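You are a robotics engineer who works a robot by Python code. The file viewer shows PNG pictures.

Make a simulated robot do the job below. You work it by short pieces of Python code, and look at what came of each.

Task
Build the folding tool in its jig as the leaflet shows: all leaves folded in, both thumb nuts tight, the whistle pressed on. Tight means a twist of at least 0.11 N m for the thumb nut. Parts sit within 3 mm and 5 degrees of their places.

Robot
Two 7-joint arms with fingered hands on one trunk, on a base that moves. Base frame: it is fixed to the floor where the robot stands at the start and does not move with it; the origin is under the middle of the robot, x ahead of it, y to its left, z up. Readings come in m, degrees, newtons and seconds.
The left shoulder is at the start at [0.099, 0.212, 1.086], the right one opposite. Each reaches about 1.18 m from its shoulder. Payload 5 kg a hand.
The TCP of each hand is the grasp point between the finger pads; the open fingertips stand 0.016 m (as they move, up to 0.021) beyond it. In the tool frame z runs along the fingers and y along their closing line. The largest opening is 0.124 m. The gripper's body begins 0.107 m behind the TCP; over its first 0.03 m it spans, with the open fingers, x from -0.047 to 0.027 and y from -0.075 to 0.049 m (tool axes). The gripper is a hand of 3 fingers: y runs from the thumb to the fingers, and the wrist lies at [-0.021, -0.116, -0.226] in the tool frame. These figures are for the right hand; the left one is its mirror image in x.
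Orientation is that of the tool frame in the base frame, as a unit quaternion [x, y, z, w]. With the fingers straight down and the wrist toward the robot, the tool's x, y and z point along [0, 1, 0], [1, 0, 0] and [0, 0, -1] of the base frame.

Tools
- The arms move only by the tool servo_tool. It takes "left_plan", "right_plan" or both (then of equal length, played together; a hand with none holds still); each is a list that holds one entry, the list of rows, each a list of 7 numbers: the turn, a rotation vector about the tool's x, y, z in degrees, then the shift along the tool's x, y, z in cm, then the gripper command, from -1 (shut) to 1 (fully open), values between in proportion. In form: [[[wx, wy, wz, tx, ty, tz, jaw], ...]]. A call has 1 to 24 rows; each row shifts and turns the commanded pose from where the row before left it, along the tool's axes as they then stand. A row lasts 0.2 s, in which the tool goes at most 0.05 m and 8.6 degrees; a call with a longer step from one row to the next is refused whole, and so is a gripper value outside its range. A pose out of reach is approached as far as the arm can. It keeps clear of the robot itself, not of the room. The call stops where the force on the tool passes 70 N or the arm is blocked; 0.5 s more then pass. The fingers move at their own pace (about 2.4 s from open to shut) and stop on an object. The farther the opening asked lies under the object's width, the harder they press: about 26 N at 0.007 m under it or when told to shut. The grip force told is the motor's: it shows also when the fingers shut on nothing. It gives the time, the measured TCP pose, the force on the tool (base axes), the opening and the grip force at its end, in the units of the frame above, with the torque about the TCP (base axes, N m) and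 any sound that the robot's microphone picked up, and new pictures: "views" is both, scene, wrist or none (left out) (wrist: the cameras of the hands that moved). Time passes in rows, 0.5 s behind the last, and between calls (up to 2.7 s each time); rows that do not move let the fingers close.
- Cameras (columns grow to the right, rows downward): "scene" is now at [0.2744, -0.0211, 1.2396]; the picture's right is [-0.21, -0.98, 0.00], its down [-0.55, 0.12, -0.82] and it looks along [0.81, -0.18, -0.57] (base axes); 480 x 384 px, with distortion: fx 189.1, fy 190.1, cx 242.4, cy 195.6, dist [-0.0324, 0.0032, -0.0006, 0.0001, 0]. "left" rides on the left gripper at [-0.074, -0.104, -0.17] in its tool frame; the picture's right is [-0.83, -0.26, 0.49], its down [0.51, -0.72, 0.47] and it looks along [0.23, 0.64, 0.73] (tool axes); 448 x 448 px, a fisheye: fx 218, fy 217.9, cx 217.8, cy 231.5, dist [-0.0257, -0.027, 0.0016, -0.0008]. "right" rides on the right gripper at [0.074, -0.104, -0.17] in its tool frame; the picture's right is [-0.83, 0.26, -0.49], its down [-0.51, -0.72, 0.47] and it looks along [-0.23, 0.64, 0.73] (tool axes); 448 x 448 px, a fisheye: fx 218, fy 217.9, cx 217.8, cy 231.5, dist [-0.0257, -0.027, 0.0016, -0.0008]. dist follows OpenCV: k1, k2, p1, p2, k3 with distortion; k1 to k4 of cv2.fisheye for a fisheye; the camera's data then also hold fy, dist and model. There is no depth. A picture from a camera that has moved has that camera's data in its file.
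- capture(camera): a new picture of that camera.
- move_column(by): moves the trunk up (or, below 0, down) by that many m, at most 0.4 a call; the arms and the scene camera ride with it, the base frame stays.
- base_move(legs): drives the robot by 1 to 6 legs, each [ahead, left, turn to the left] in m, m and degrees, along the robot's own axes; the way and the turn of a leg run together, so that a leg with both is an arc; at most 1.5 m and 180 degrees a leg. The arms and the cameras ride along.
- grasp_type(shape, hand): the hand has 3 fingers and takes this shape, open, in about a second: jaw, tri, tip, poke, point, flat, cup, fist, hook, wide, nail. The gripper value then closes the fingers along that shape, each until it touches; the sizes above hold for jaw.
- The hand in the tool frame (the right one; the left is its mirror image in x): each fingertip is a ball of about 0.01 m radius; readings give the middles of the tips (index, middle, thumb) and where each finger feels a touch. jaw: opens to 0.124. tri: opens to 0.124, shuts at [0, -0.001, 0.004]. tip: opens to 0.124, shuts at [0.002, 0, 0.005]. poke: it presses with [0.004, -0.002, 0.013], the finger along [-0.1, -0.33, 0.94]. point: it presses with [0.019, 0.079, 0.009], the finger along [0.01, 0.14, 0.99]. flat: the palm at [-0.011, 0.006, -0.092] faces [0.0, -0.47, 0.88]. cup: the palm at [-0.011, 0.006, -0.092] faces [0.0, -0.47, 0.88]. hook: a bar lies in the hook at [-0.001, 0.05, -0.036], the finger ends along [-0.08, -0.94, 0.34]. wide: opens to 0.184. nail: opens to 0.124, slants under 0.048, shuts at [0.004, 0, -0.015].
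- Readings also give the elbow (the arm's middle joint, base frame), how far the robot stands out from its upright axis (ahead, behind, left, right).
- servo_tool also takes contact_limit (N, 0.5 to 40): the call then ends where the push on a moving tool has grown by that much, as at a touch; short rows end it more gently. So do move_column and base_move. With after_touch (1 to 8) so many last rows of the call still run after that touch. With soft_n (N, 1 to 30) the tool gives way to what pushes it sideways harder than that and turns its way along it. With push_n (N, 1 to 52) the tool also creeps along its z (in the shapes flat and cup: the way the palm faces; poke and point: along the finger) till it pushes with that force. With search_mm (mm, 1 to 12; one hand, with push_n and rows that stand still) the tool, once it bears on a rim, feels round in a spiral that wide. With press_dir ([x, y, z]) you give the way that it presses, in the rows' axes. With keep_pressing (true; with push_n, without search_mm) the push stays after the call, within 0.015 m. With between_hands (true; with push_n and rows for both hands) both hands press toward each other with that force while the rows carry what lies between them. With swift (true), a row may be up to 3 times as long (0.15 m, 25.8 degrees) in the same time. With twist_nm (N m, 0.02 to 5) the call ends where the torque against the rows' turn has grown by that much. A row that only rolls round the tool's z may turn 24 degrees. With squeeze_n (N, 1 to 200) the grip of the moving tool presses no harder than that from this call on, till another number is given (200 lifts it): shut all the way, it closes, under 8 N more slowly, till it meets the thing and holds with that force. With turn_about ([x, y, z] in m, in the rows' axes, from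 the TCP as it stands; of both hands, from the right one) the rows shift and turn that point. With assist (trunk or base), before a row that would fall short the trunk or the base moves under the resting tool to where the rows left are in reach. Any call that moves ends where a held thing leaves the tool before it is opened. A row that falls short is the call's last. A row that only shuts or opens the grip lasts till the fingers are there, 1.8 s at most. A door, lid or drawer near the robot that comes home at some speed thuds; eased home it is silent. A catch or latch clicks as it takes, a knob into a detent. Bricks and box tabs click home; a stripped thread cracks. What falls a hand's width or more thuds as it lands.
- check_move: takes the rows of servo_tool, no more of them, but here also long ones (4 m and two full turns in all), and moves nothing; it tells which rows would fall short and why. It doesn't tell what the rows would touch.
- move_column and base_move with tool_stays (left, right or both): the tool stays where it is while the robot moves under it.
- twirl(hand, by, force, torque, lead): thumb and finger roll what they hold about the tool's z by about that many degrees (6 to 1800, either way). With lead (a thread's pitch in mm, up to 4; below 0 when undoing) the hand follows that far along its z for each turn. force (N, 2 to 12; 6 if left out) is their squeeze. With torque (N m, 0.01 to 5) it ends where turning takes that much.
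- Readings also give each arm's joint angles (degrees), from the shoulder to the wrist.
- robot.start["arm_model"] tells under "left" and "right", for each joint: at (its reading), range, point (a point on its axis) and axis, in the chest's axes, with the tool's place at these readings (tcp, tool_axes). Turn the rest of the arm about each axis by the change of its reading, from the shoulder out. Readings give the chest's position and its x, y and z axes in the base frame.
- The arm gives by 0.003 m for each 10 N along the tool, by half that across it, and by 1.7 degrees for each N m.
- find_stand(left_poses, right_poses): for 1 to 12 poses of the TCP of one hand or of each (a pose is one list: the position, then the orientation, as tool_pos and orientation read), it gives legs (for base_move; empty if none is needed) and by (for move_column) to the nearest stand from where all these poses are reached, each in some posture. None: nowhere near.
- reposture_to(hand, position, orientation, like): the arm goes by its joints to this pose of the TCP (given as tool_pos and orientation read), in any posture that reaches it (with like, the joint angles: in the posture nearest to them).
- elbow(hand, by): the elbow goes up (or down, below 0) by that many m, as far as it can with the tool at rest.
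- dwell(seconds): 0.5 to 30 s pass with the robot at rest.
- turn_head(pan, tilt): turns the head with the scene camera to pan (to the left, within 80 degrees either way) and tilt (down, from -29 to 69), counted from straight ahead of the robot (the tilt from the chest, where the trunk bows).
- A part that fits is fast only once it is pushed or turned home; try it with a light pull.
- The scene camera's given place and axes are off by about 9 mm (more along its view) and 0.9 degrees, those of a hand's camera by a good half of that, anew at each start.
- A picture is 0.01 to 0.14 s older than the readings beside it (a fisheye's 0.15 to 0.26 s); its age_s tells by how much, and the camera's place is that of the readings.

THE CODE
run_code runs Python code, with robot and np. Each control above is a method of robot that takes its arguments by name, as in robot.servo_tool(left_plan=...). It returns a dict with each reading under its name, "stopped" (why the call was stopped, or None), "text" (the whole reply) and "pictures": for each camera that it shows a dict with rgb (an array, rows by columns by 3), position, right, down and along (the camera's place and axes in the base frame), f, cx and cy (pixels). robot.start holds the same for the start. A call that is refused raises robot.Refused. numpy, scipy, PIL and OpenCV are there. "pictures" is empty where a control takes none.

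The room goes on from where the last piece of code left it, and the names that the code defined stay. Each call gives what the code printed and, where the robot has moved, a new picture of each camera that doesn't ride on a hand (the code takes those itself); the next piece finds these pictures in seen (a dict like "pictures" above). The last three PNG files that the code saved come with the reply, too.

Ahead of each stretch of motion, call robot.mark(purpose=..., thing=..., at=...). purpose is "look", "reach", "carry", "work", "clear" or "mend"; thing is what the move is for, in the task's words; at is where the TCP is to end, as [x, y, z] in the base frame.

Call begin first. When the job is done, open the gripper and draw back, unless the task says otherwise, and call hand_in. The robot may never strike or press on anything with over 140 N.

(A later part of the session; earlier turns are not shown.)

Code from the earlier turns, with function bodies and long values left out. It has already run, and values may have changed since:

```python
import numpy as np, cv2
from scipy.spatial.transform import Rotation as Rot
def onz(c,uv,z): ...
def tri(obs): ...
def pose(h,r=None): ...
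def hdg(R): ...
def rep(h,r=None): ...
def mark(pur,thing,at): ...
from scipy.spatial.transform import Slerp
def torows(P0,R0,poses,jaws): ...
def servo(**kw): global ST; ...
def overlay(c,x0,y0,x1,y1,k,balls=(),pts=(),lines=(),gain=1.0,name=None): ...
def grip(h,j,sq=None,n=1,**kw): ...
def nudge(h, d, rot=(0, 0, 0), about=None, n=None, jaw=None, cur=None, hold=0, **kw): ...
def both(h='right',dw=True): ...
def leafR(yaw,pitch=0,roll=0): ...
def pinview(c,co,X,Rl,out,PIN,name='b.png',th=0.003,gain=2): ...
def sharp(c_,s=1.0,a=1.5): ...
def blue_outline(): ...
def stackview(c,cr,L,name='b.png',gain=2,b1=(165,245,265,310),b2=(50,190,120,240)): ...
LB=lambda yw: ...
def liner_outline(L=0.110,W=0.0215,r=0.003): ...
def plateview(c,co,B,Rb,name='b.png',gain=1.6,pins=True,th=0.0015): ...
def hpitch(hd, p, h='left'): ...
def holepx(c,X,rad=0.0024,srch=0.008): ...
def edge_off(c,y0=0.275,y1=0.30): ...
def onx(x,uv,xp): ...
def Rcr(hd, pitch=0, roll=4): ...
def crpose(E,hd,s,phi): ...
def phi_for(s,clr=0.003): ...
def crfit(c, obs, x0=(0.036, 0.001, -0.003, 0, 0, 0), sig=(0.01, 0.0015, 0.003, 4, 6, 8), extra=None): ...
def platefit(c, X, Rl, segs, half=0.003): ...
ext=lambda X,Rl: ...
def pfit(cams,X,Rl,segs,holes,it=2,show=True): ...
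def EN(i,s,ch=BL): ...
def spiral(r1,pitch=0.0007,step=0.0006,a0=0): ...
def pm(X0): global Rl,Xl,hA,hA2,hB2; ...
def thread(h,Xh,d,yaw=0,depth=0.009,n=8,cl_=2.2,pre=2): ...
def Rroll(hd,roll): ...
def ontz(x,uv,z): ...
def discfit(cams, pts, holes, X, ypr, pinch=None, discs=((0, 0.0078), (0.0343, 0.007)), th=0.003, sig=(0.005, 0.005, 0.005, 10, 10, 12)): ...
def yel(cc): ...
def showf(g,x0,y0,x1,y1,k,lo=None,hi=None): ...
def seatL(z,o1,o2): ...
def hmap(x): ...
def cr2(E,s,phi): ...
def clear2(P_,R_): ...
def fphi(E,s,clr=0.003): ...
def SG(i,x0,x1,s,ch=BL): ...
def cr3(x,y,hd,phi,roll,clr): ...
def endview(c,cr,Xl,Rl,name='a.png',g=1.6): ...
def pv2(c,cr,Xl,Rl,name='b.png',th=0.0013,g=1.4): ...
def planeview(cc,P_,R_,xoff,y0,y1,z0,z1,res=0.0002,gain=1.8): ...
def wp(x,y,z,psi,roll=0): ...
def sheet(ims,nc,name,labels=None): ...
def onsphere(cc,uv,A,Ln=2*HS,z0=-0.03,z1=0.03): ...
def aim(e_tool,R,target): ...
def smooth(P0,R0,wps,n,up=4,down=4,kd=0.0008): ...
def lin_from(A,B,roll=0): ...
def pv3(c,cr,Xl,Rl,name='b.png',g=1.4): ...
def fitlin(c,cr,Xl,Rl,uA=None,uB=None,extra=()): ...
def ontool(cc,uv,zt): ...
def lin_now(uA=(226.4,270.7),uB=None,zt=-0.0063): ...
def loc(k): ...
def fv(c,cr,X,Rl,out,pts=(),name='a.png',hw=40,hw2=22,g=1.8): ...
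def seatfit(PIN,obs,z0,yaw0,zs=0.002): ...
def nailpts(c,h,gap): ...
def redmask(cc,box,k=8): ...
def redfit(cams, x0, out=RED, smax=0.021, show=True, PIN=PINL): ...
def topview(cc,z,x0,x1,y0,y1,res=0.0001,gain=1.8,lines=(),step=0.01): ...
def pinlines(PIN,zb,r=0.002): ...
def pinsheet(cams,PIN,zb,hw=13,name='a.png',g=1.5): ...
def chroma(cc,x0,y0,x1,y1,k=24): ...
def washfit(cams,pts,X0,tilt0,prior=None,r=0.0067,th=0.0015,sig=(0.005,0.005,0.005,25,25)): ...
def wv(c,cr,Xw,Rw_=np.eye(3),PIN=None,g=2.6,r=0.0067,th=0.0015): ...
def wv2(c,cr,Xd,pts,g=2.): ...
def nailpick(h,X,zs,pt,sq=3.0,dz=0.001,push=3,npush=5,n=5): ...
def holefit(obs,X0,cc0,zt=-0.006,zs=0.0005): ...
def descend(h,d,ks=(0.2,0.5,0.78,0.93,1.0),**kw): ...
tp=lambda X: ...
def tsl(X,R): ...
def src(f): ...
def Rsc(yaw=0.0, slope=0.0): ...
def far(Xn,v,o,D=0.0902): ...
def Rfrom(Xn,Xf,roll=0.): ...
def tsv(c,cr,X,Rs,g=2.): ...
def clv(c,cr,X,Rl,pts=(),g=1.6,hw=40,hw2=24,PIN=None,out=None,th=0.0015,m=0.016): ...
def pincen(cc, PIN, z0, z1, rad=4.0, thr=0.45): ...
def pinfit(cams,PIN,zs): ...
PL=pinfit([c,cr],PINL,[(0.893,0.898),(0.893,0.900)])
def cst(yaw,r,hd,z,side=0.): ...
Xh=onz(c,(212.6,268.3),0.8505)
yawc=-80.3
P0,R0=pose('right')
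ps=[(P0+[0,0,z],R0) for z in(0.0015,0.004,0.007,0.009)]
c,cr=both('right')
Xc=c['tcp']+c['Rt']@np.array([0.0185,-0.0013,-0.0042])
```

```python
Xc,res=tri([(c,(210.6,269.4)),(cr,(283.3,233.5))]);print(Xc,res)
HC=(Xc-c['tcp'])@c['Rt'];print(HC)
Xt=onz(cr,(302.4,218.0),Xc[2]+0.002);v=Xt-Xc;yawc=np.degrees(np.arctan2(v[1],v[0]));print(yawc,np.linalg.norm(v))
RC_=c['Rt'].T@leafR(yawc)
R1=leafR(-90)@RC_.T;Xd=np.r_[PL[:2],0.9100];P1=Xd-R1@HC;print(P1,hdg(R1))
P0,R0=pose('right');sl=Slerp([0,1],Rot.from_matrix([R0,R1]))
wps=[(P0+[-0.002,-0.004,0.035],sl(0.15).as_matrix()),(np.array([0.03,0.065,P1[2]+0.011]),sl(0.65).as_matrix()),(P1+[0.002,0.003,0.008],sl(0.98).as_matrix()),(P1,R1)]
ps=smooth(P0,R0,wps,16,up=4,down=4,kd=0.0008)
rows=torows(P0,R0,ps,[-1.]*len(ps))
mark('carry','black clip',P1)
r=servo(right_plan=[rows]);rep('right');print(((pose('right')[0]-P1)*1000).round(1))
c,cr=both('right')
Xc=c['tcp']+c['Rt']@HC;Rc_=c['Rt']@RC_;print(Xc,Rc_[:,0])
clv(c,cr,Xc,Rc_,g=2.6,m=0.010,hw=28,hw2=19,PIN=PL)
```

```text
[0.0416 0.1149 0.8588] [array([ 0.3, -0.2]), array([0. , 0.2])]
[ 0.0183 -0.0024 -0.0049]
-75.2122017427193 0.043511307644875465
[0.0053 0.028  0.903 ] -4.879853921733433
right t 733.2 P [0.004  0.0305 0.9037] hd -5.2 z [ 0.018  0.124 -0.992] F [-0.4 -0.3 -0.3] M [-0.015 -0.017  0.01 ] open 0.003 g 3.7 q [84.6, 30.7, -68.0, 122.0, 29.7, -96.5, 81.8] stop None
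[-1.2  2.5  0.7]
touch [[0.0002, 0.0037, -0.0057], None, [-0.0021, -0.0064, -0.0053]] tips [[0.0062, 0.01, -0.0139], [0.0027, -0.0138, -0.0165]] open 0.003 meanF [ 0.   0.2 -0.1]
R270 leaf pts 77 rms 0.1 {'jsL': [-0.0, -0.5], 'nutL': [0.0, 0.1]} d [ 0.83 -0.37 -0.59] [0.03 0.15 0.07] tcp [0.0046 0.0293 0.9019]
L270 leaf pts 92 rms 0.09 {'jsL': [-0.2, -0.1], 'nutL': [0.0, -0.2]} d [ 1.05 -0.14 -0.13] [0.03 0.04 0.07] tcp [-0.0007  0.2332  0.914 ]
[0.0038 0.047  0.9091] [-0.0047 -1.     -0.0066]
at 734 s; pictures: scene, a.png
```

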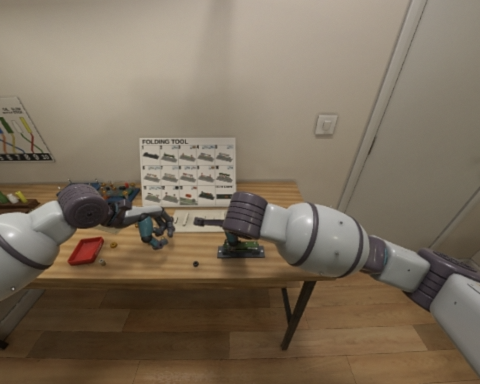

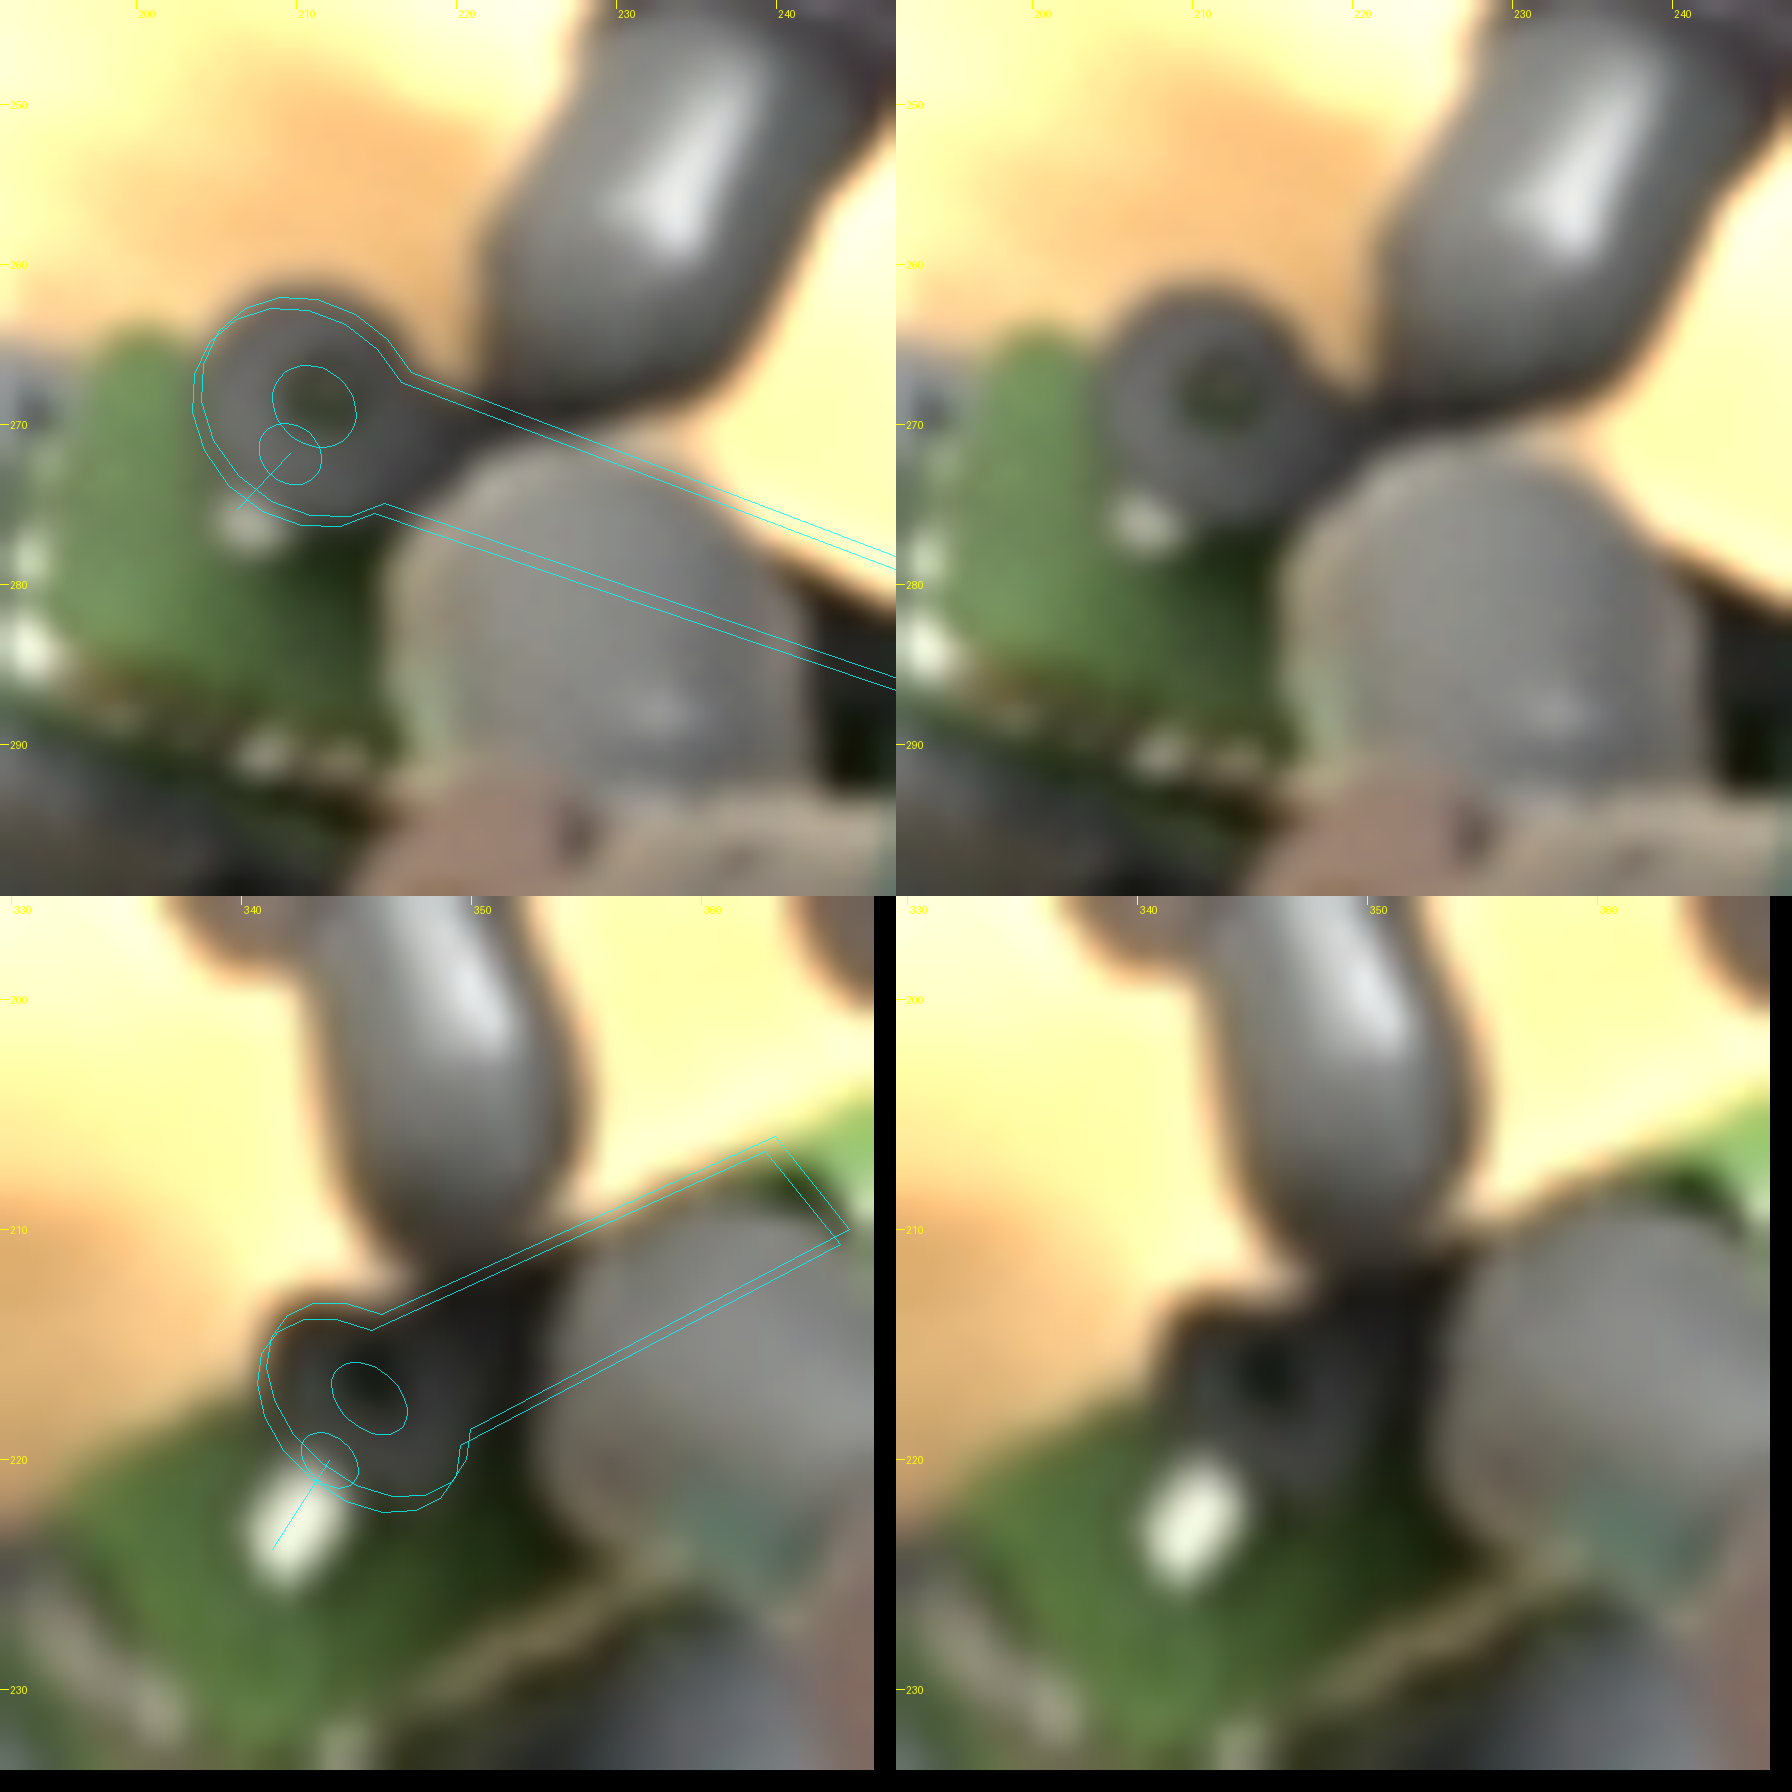

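```python
Xc,res=tri([(c,(211.2,268.3)),(cr,(345.8,216.4))]);print(Xc,res)
PL2=pinfit([c,cr],PL,[(0.892,0.8945),(0.893,0.899)]);print(PL2)
HC=(Xc-c['tcp'])@c['Rt'];print(HC)
clv(c,cr,Xc,leafR(-90,5),g=3.2,m=0.002,hw=14,hw2=10,PIN=PL2)
```

```text
[0.0038 0.0475 0.9115] [array([ 0.2, -0.3]), array([0. , 0.3])]
[0.0043 0.0448 0.9025]
[ 0.019  -0.0024 -0.0073]
at 734 s; pictures: a.png
```

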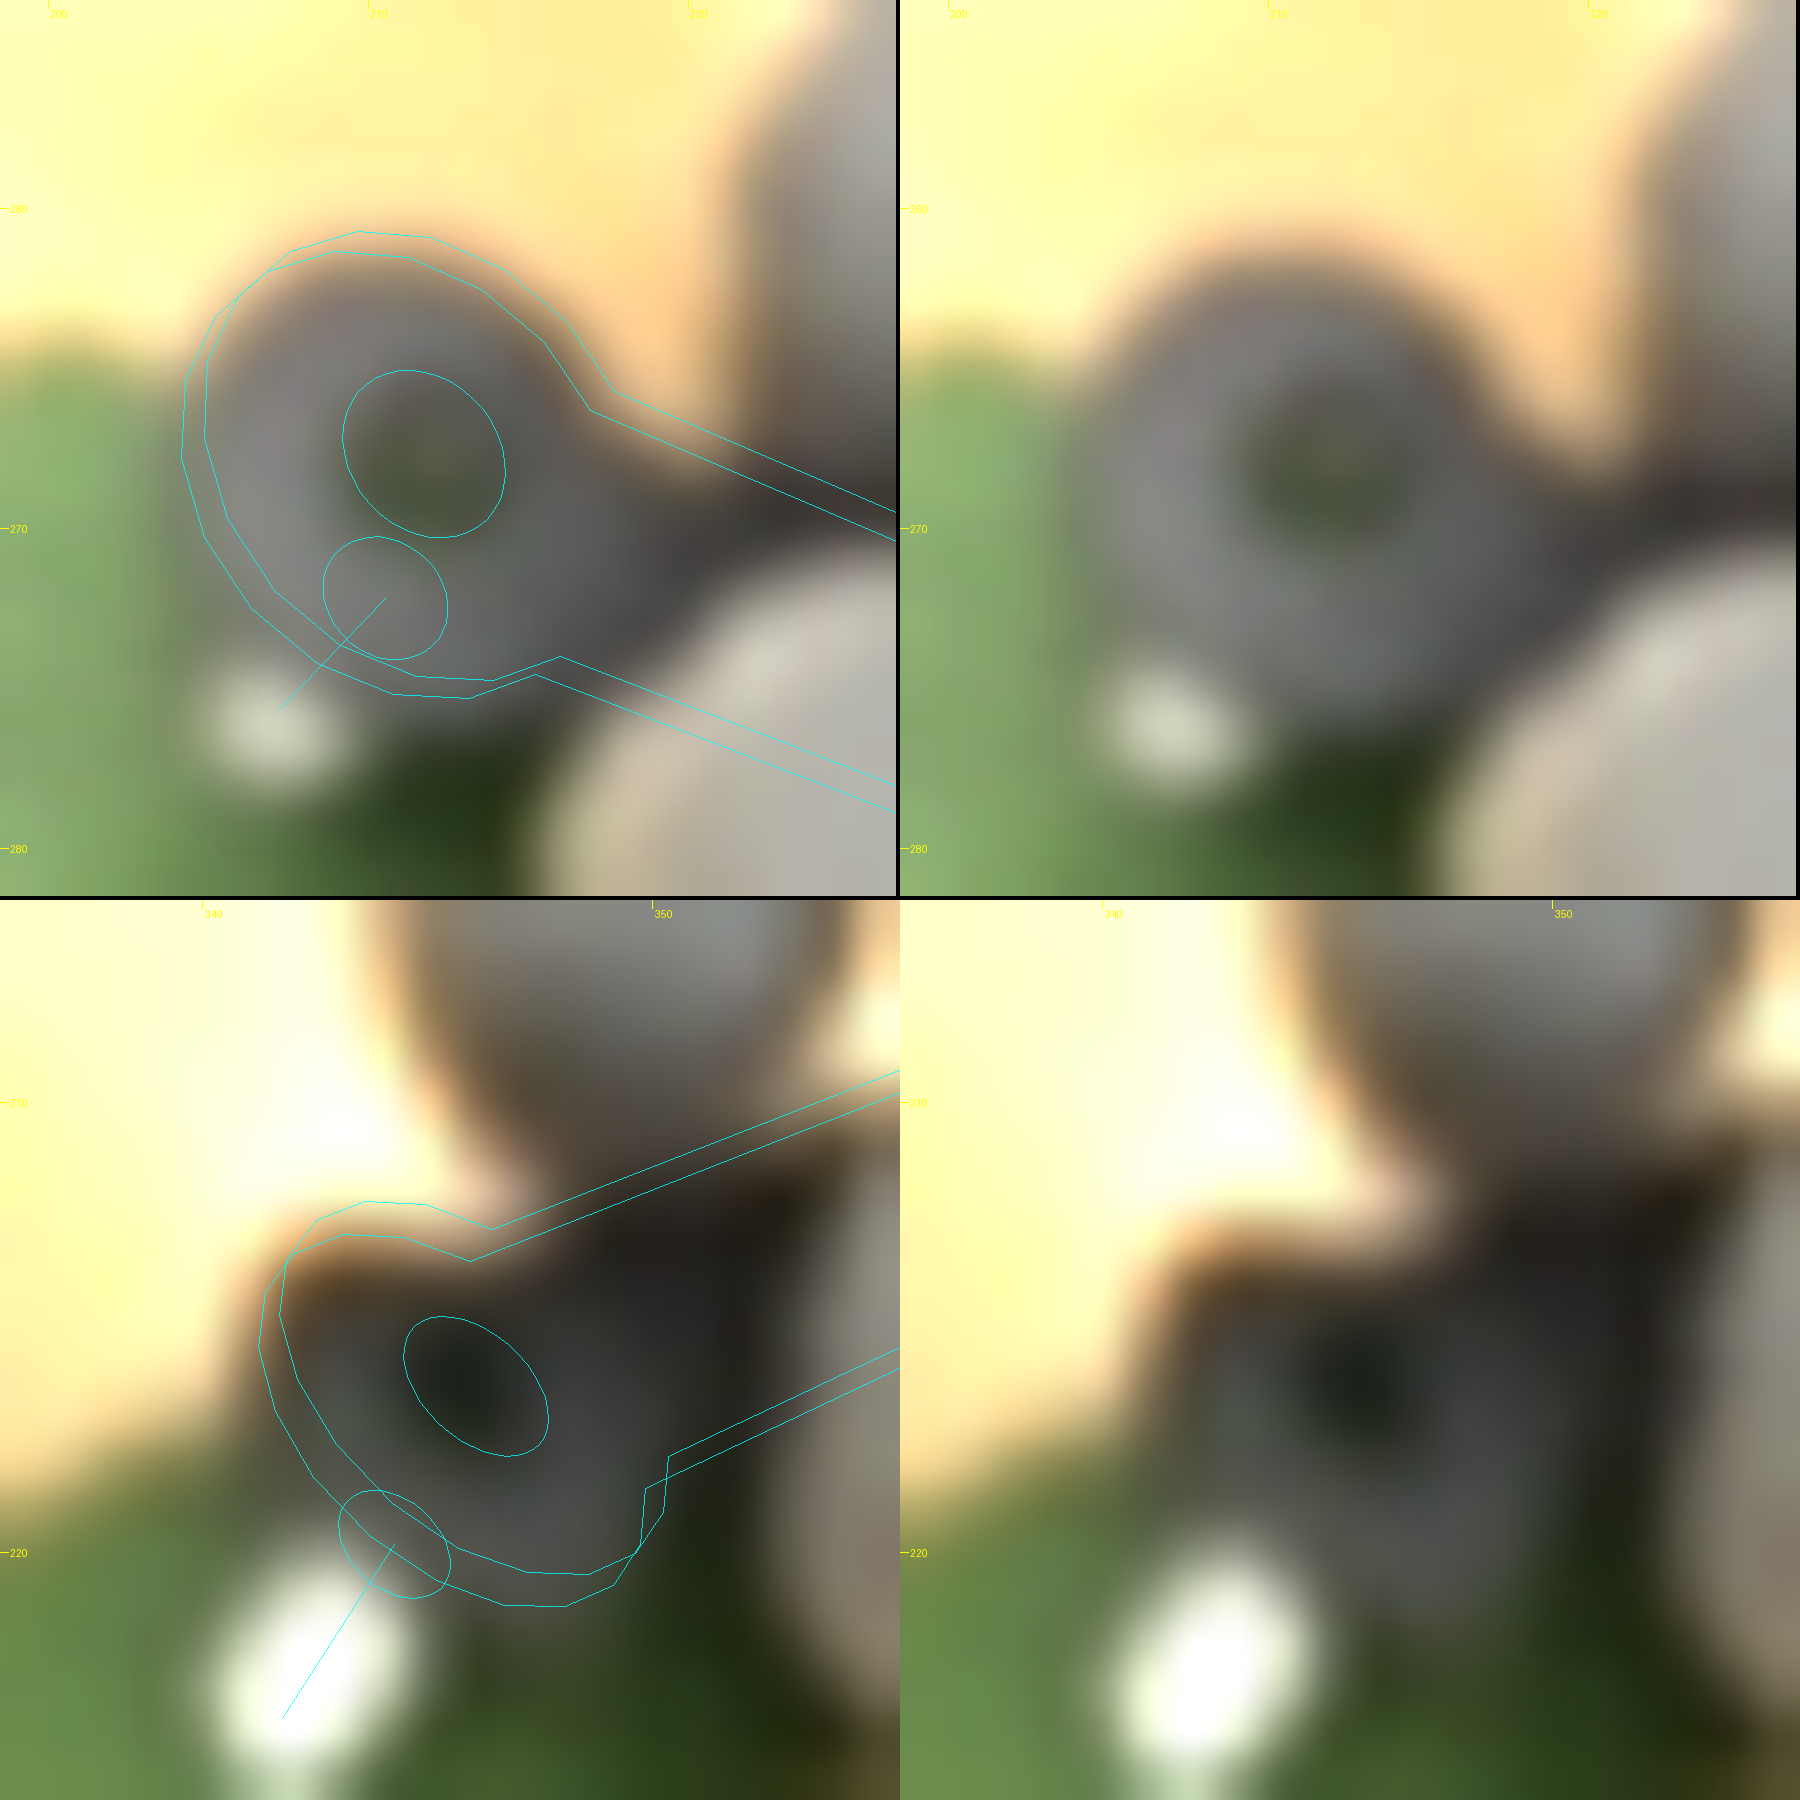

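```python
Xc=np.array([0.0041,0.0473,0.9108]);HC=(Xc-c['tcp'])@c['Rt'];d=np.r_[0.0043,0.0450,0.9053]-Xc;print(d*1000)
mark('carry','black clip',pose('right')[0]+d)
r=descend('right',d,ks=(0.35,0.75,1.0),contact_limit=2.0)
c,cr=both('right')
Xc=c['tcp']+c['Rt']@HC;print(Xc,PL2)
clv(c,cr,Xc,leafR(-90,5),g=3.2,m=0.002,hw=14,hw2=10,PIN=PL2)
```

```text
[ 0.2 -2.3 -5.5]
right t 734.7 P [0.0047 0.0272 0.8964] hd -5.2 z [ 0.021  0.124 -0.992] F [-0.7 -0.5 -0.6] M [ 0.    0.   -0.02] open 0.003 g 3.5 q [84.1, 31.0, -68.1, 121.9, 29.2, -95.9, 81.7] stop None
touch [[-0.0003, 0.0032, -0.0055], None, [-0.0022, -0.0063, -0.0058]] tips [[0.0062, 0.01, -0.0139], [0.0027, -0.0138, -0.0165]] open 0.003 meanF [-0.  -0.  -0.1]
R271 leaf pts 74 rms 0.1 {'jsL': [-0.1, -0.5], 'nutL': [-0.0, 0.1]} d [ 0.79  0.64 -0.02] [0.06 0.05 0.06] tcp [0.0052 0.0269 0.8964]
L271 leaf pts 92 rms 0.09 {'jsL': [-0.2, -0.1], 'nutL': [0.0, -0.2]} d [ 1.02 -0.18 -0.16] [0.03 0.04 0.07] tcp [-0.0007  0.2332  0.9139]
[0.0047 0.0449 0.9053] [0.0043 0.0448 0.9025]
at 735 s; pictures: scene, a.png
```

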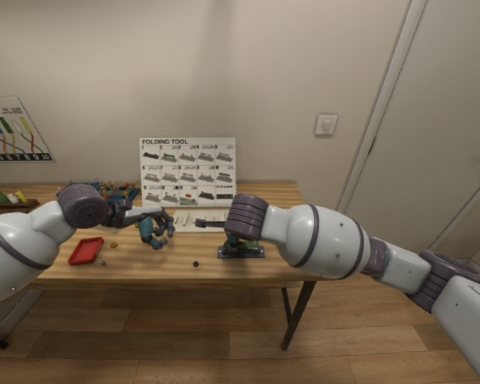

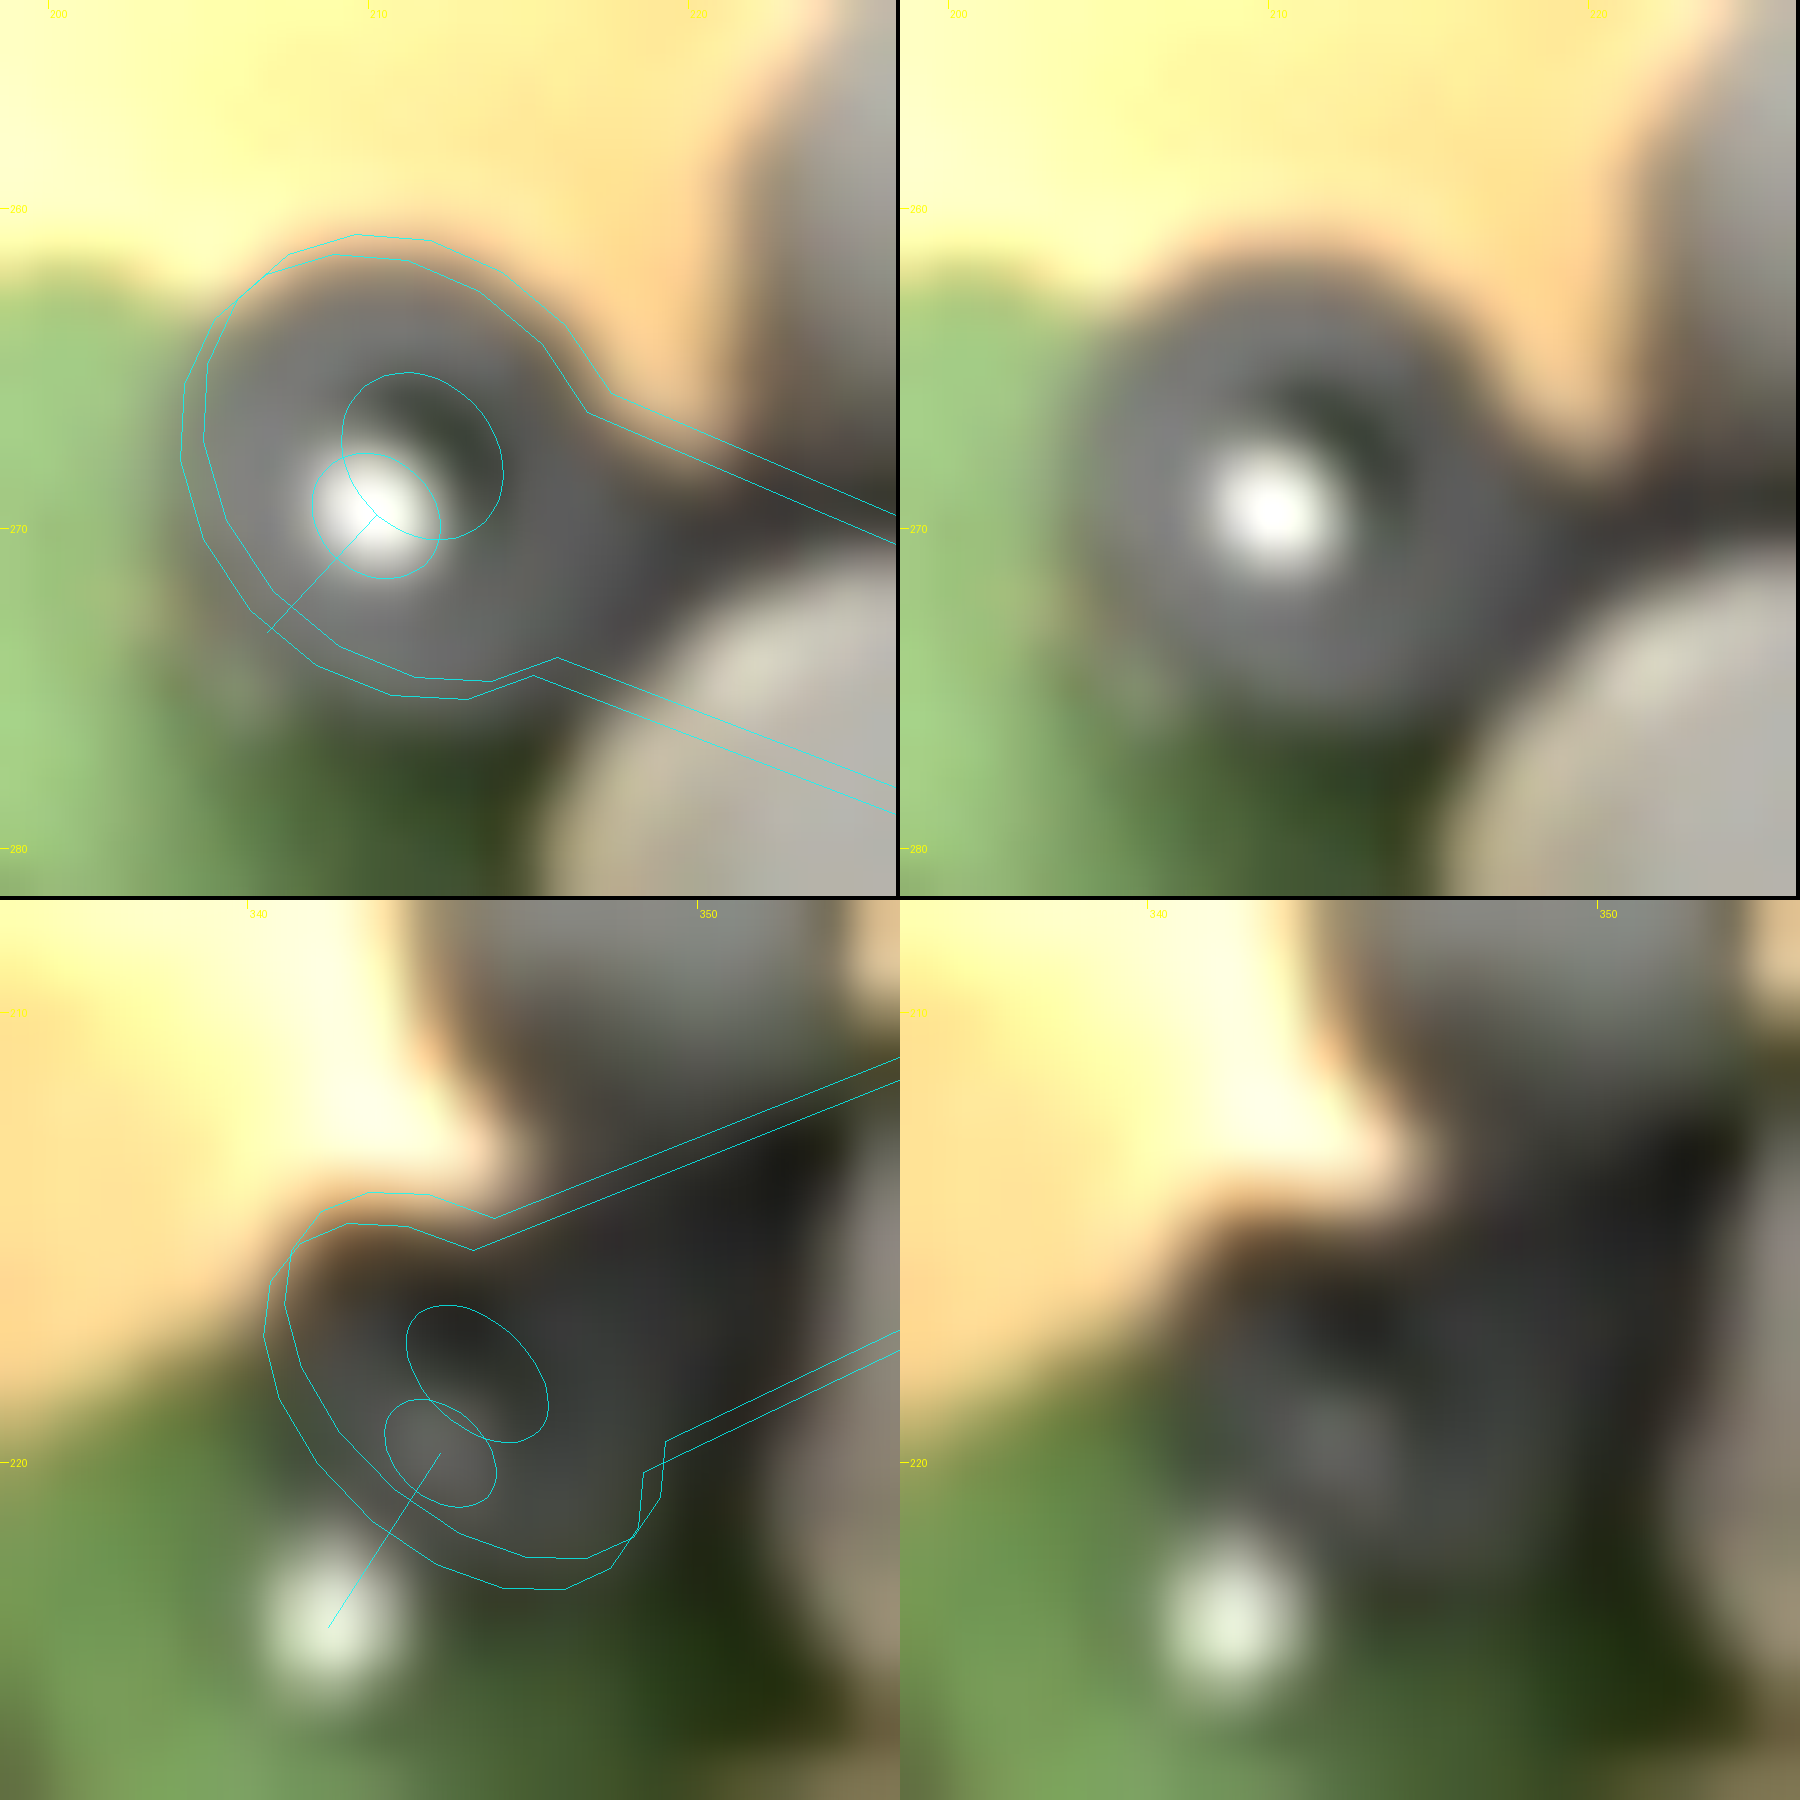

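```python
mark('carry','black clip',pose('right')[0]+[0,0,-0.0065])
r=nudge('right',[-0.0001,0,-0.0064],n=6,contact_limit=1.8)
c,cr=both('right')
Xc=c['tcp']+c['Rt']@HC;print(Xc)
clv(c,cr,Xc,leafR(-90,5),g=2.6,m=0.016,hw=30,hw2=19,PIN=PL2)
```

```text
right t 737.3 P [0.0047 0.0262 0.8924] hd -5.2 z [ 0.021  0.124 -0.992] F [-0.1  0.4 -0.3] M [-0.026  0.011  0.01 ] open 0.0031 g 3.0 q [83.8, 31.1, -68.3, 121.8, 28.8, -95.5, 81.7] stop stopped in row 6 (right hand): the force on the tool changed by as much as was asked; the commanded pose now lies on the row's line, as far along as the tool got
touch [[0.0, 0.0033, -0.006], None, [-0.0018, -0.0051, -0.0058]] tips [[0.0062, 0.01, -0.0139], [0.0032, -0.0137, -0.017]] open 0.0031 meanF [0.  0.5 0.4]
R272 leaf pts 73 rms 0.1 {'jsL': [-0.2, -0.7], 'nutL': [0.1, 0.1]} d [ 0.91  0.5  -0.73] [0.06 0.07 0.02] tcp [0.0051 0.0265 0.8918]
L272 leaf pts 92 rms 0.09 {'jsL': [-0.2, -0.1], 'nutL': [0.0, -0.1]} d [ 1.06 -0.16 -0.18] [0.03 0.04 0.07] tcp [-0.0008  0.2333  0.914 ]
[0.0047 0.0445 0.9007]
at 738 s; pictures: scene, a.png
```

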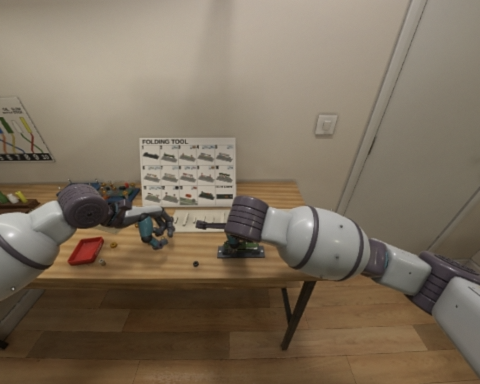

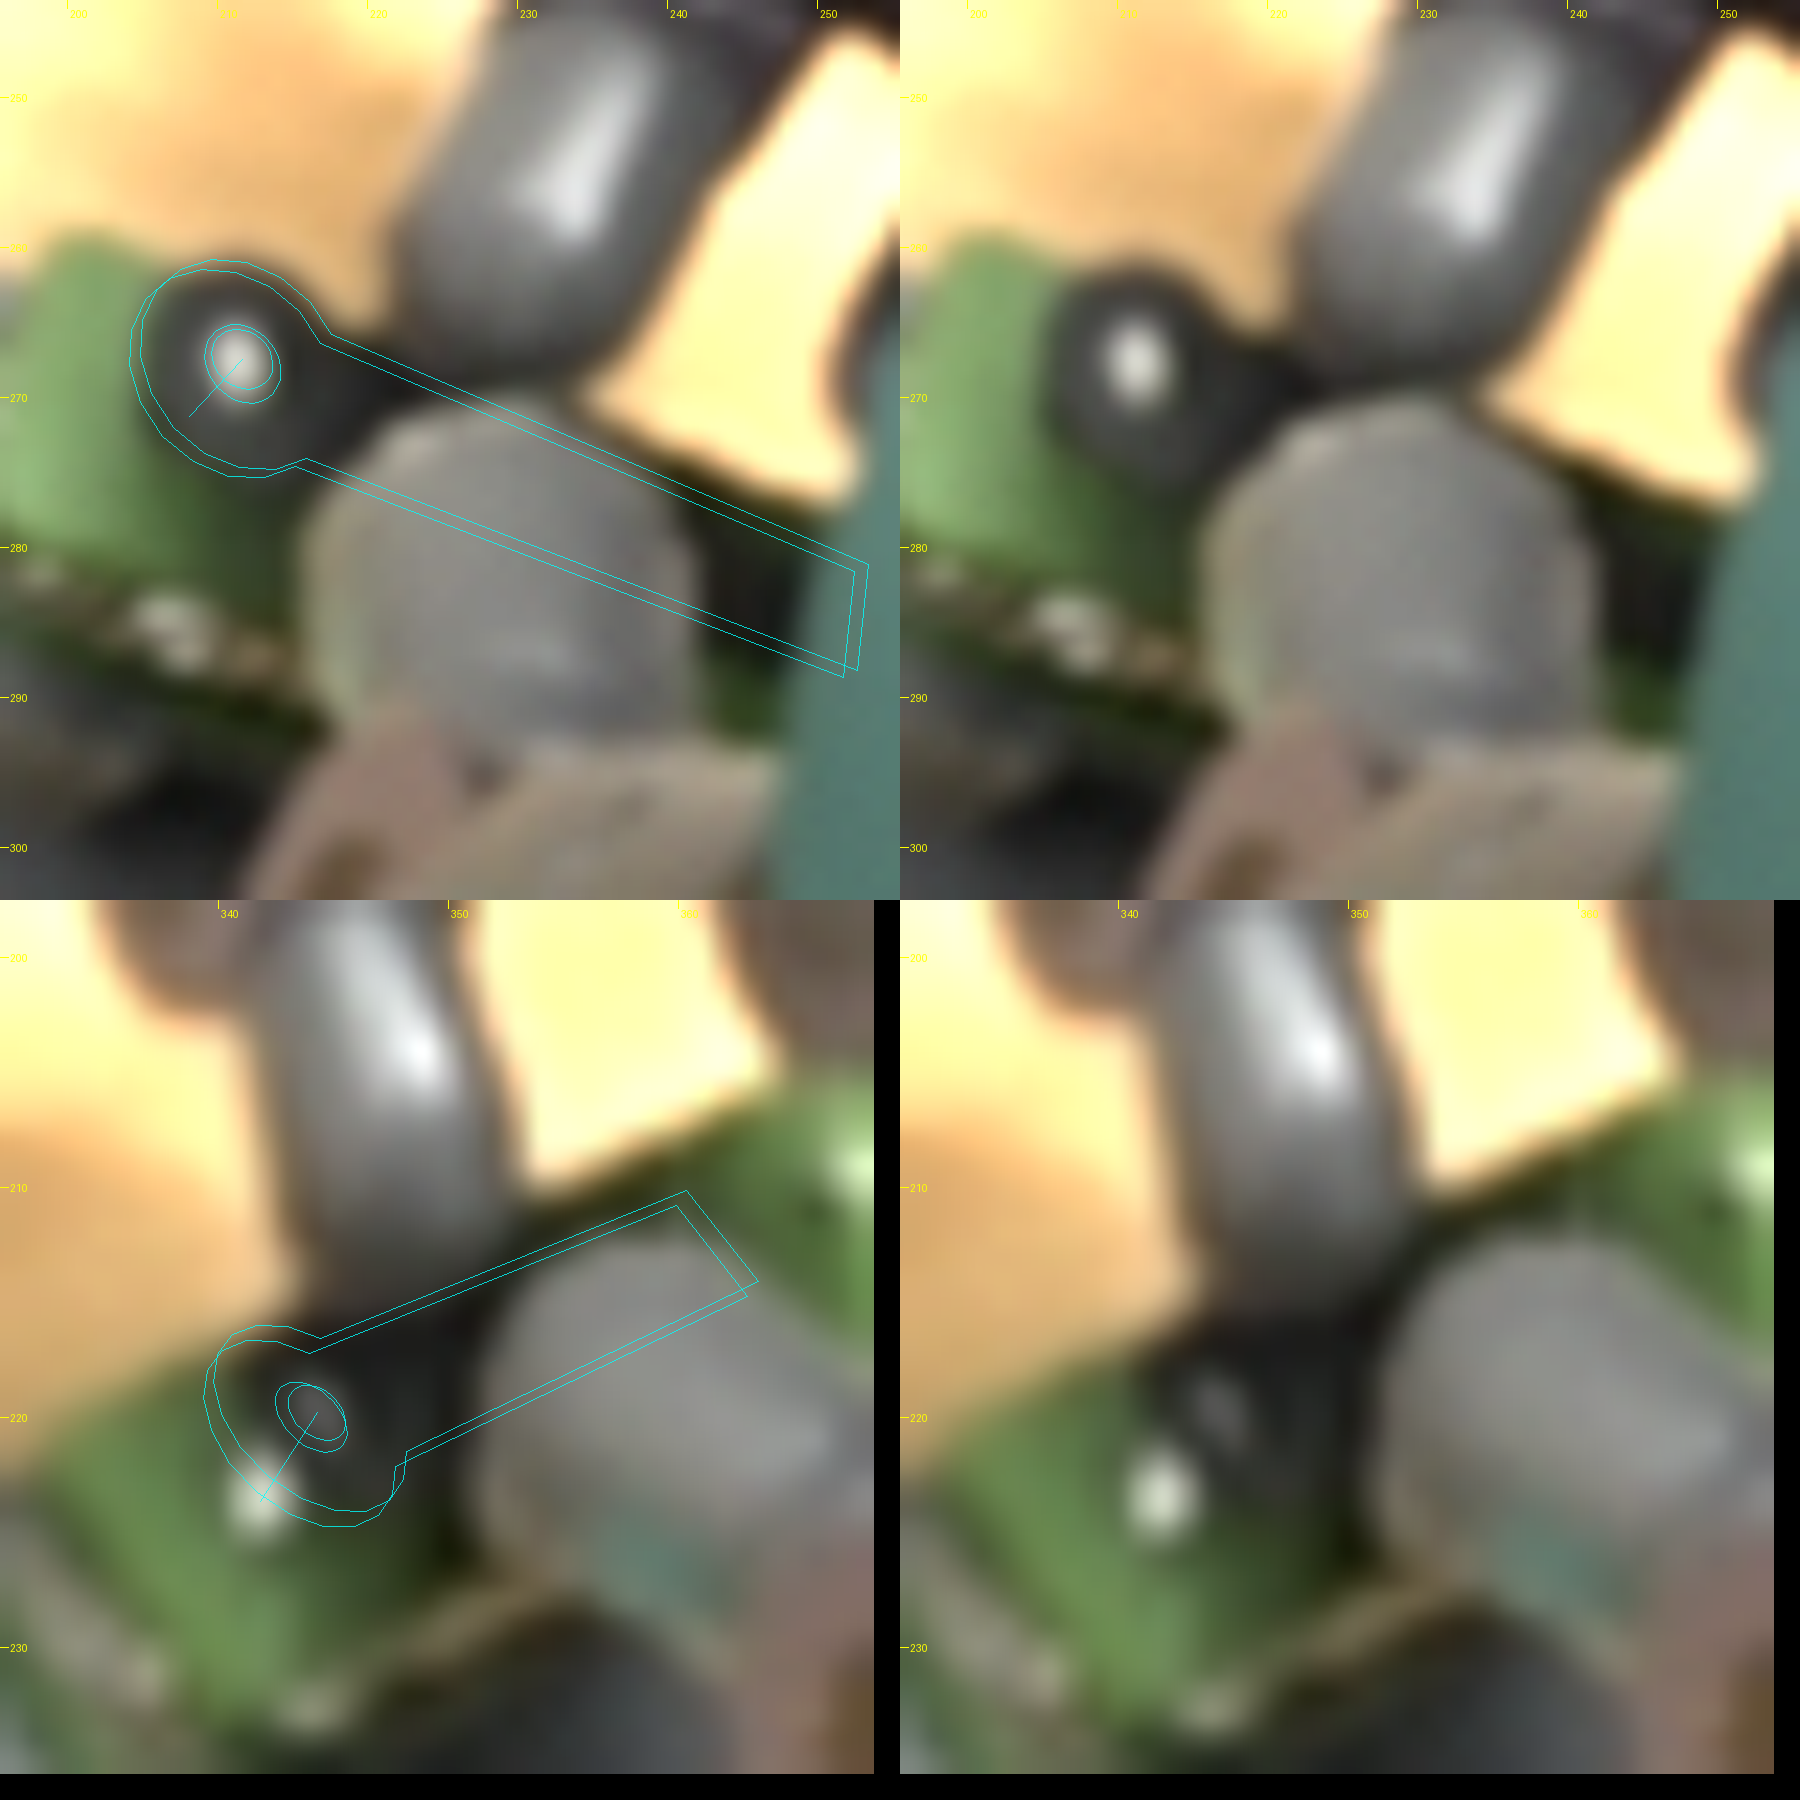

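```python
clv(c,cr,np.array([0.0045,0.0445,0.9025]),leafR(-90,11),g=4.0,m=0.002,hw=14,hw2=10,PIN=PL2)
sheet([overlay(cr,330,200,380,235,19,gain=4.0),overlay(c,195,250,260,298,14,gain=4.0)],2,'b.png')
```

```text
at 738 s; pictures: a.png, b.png
```

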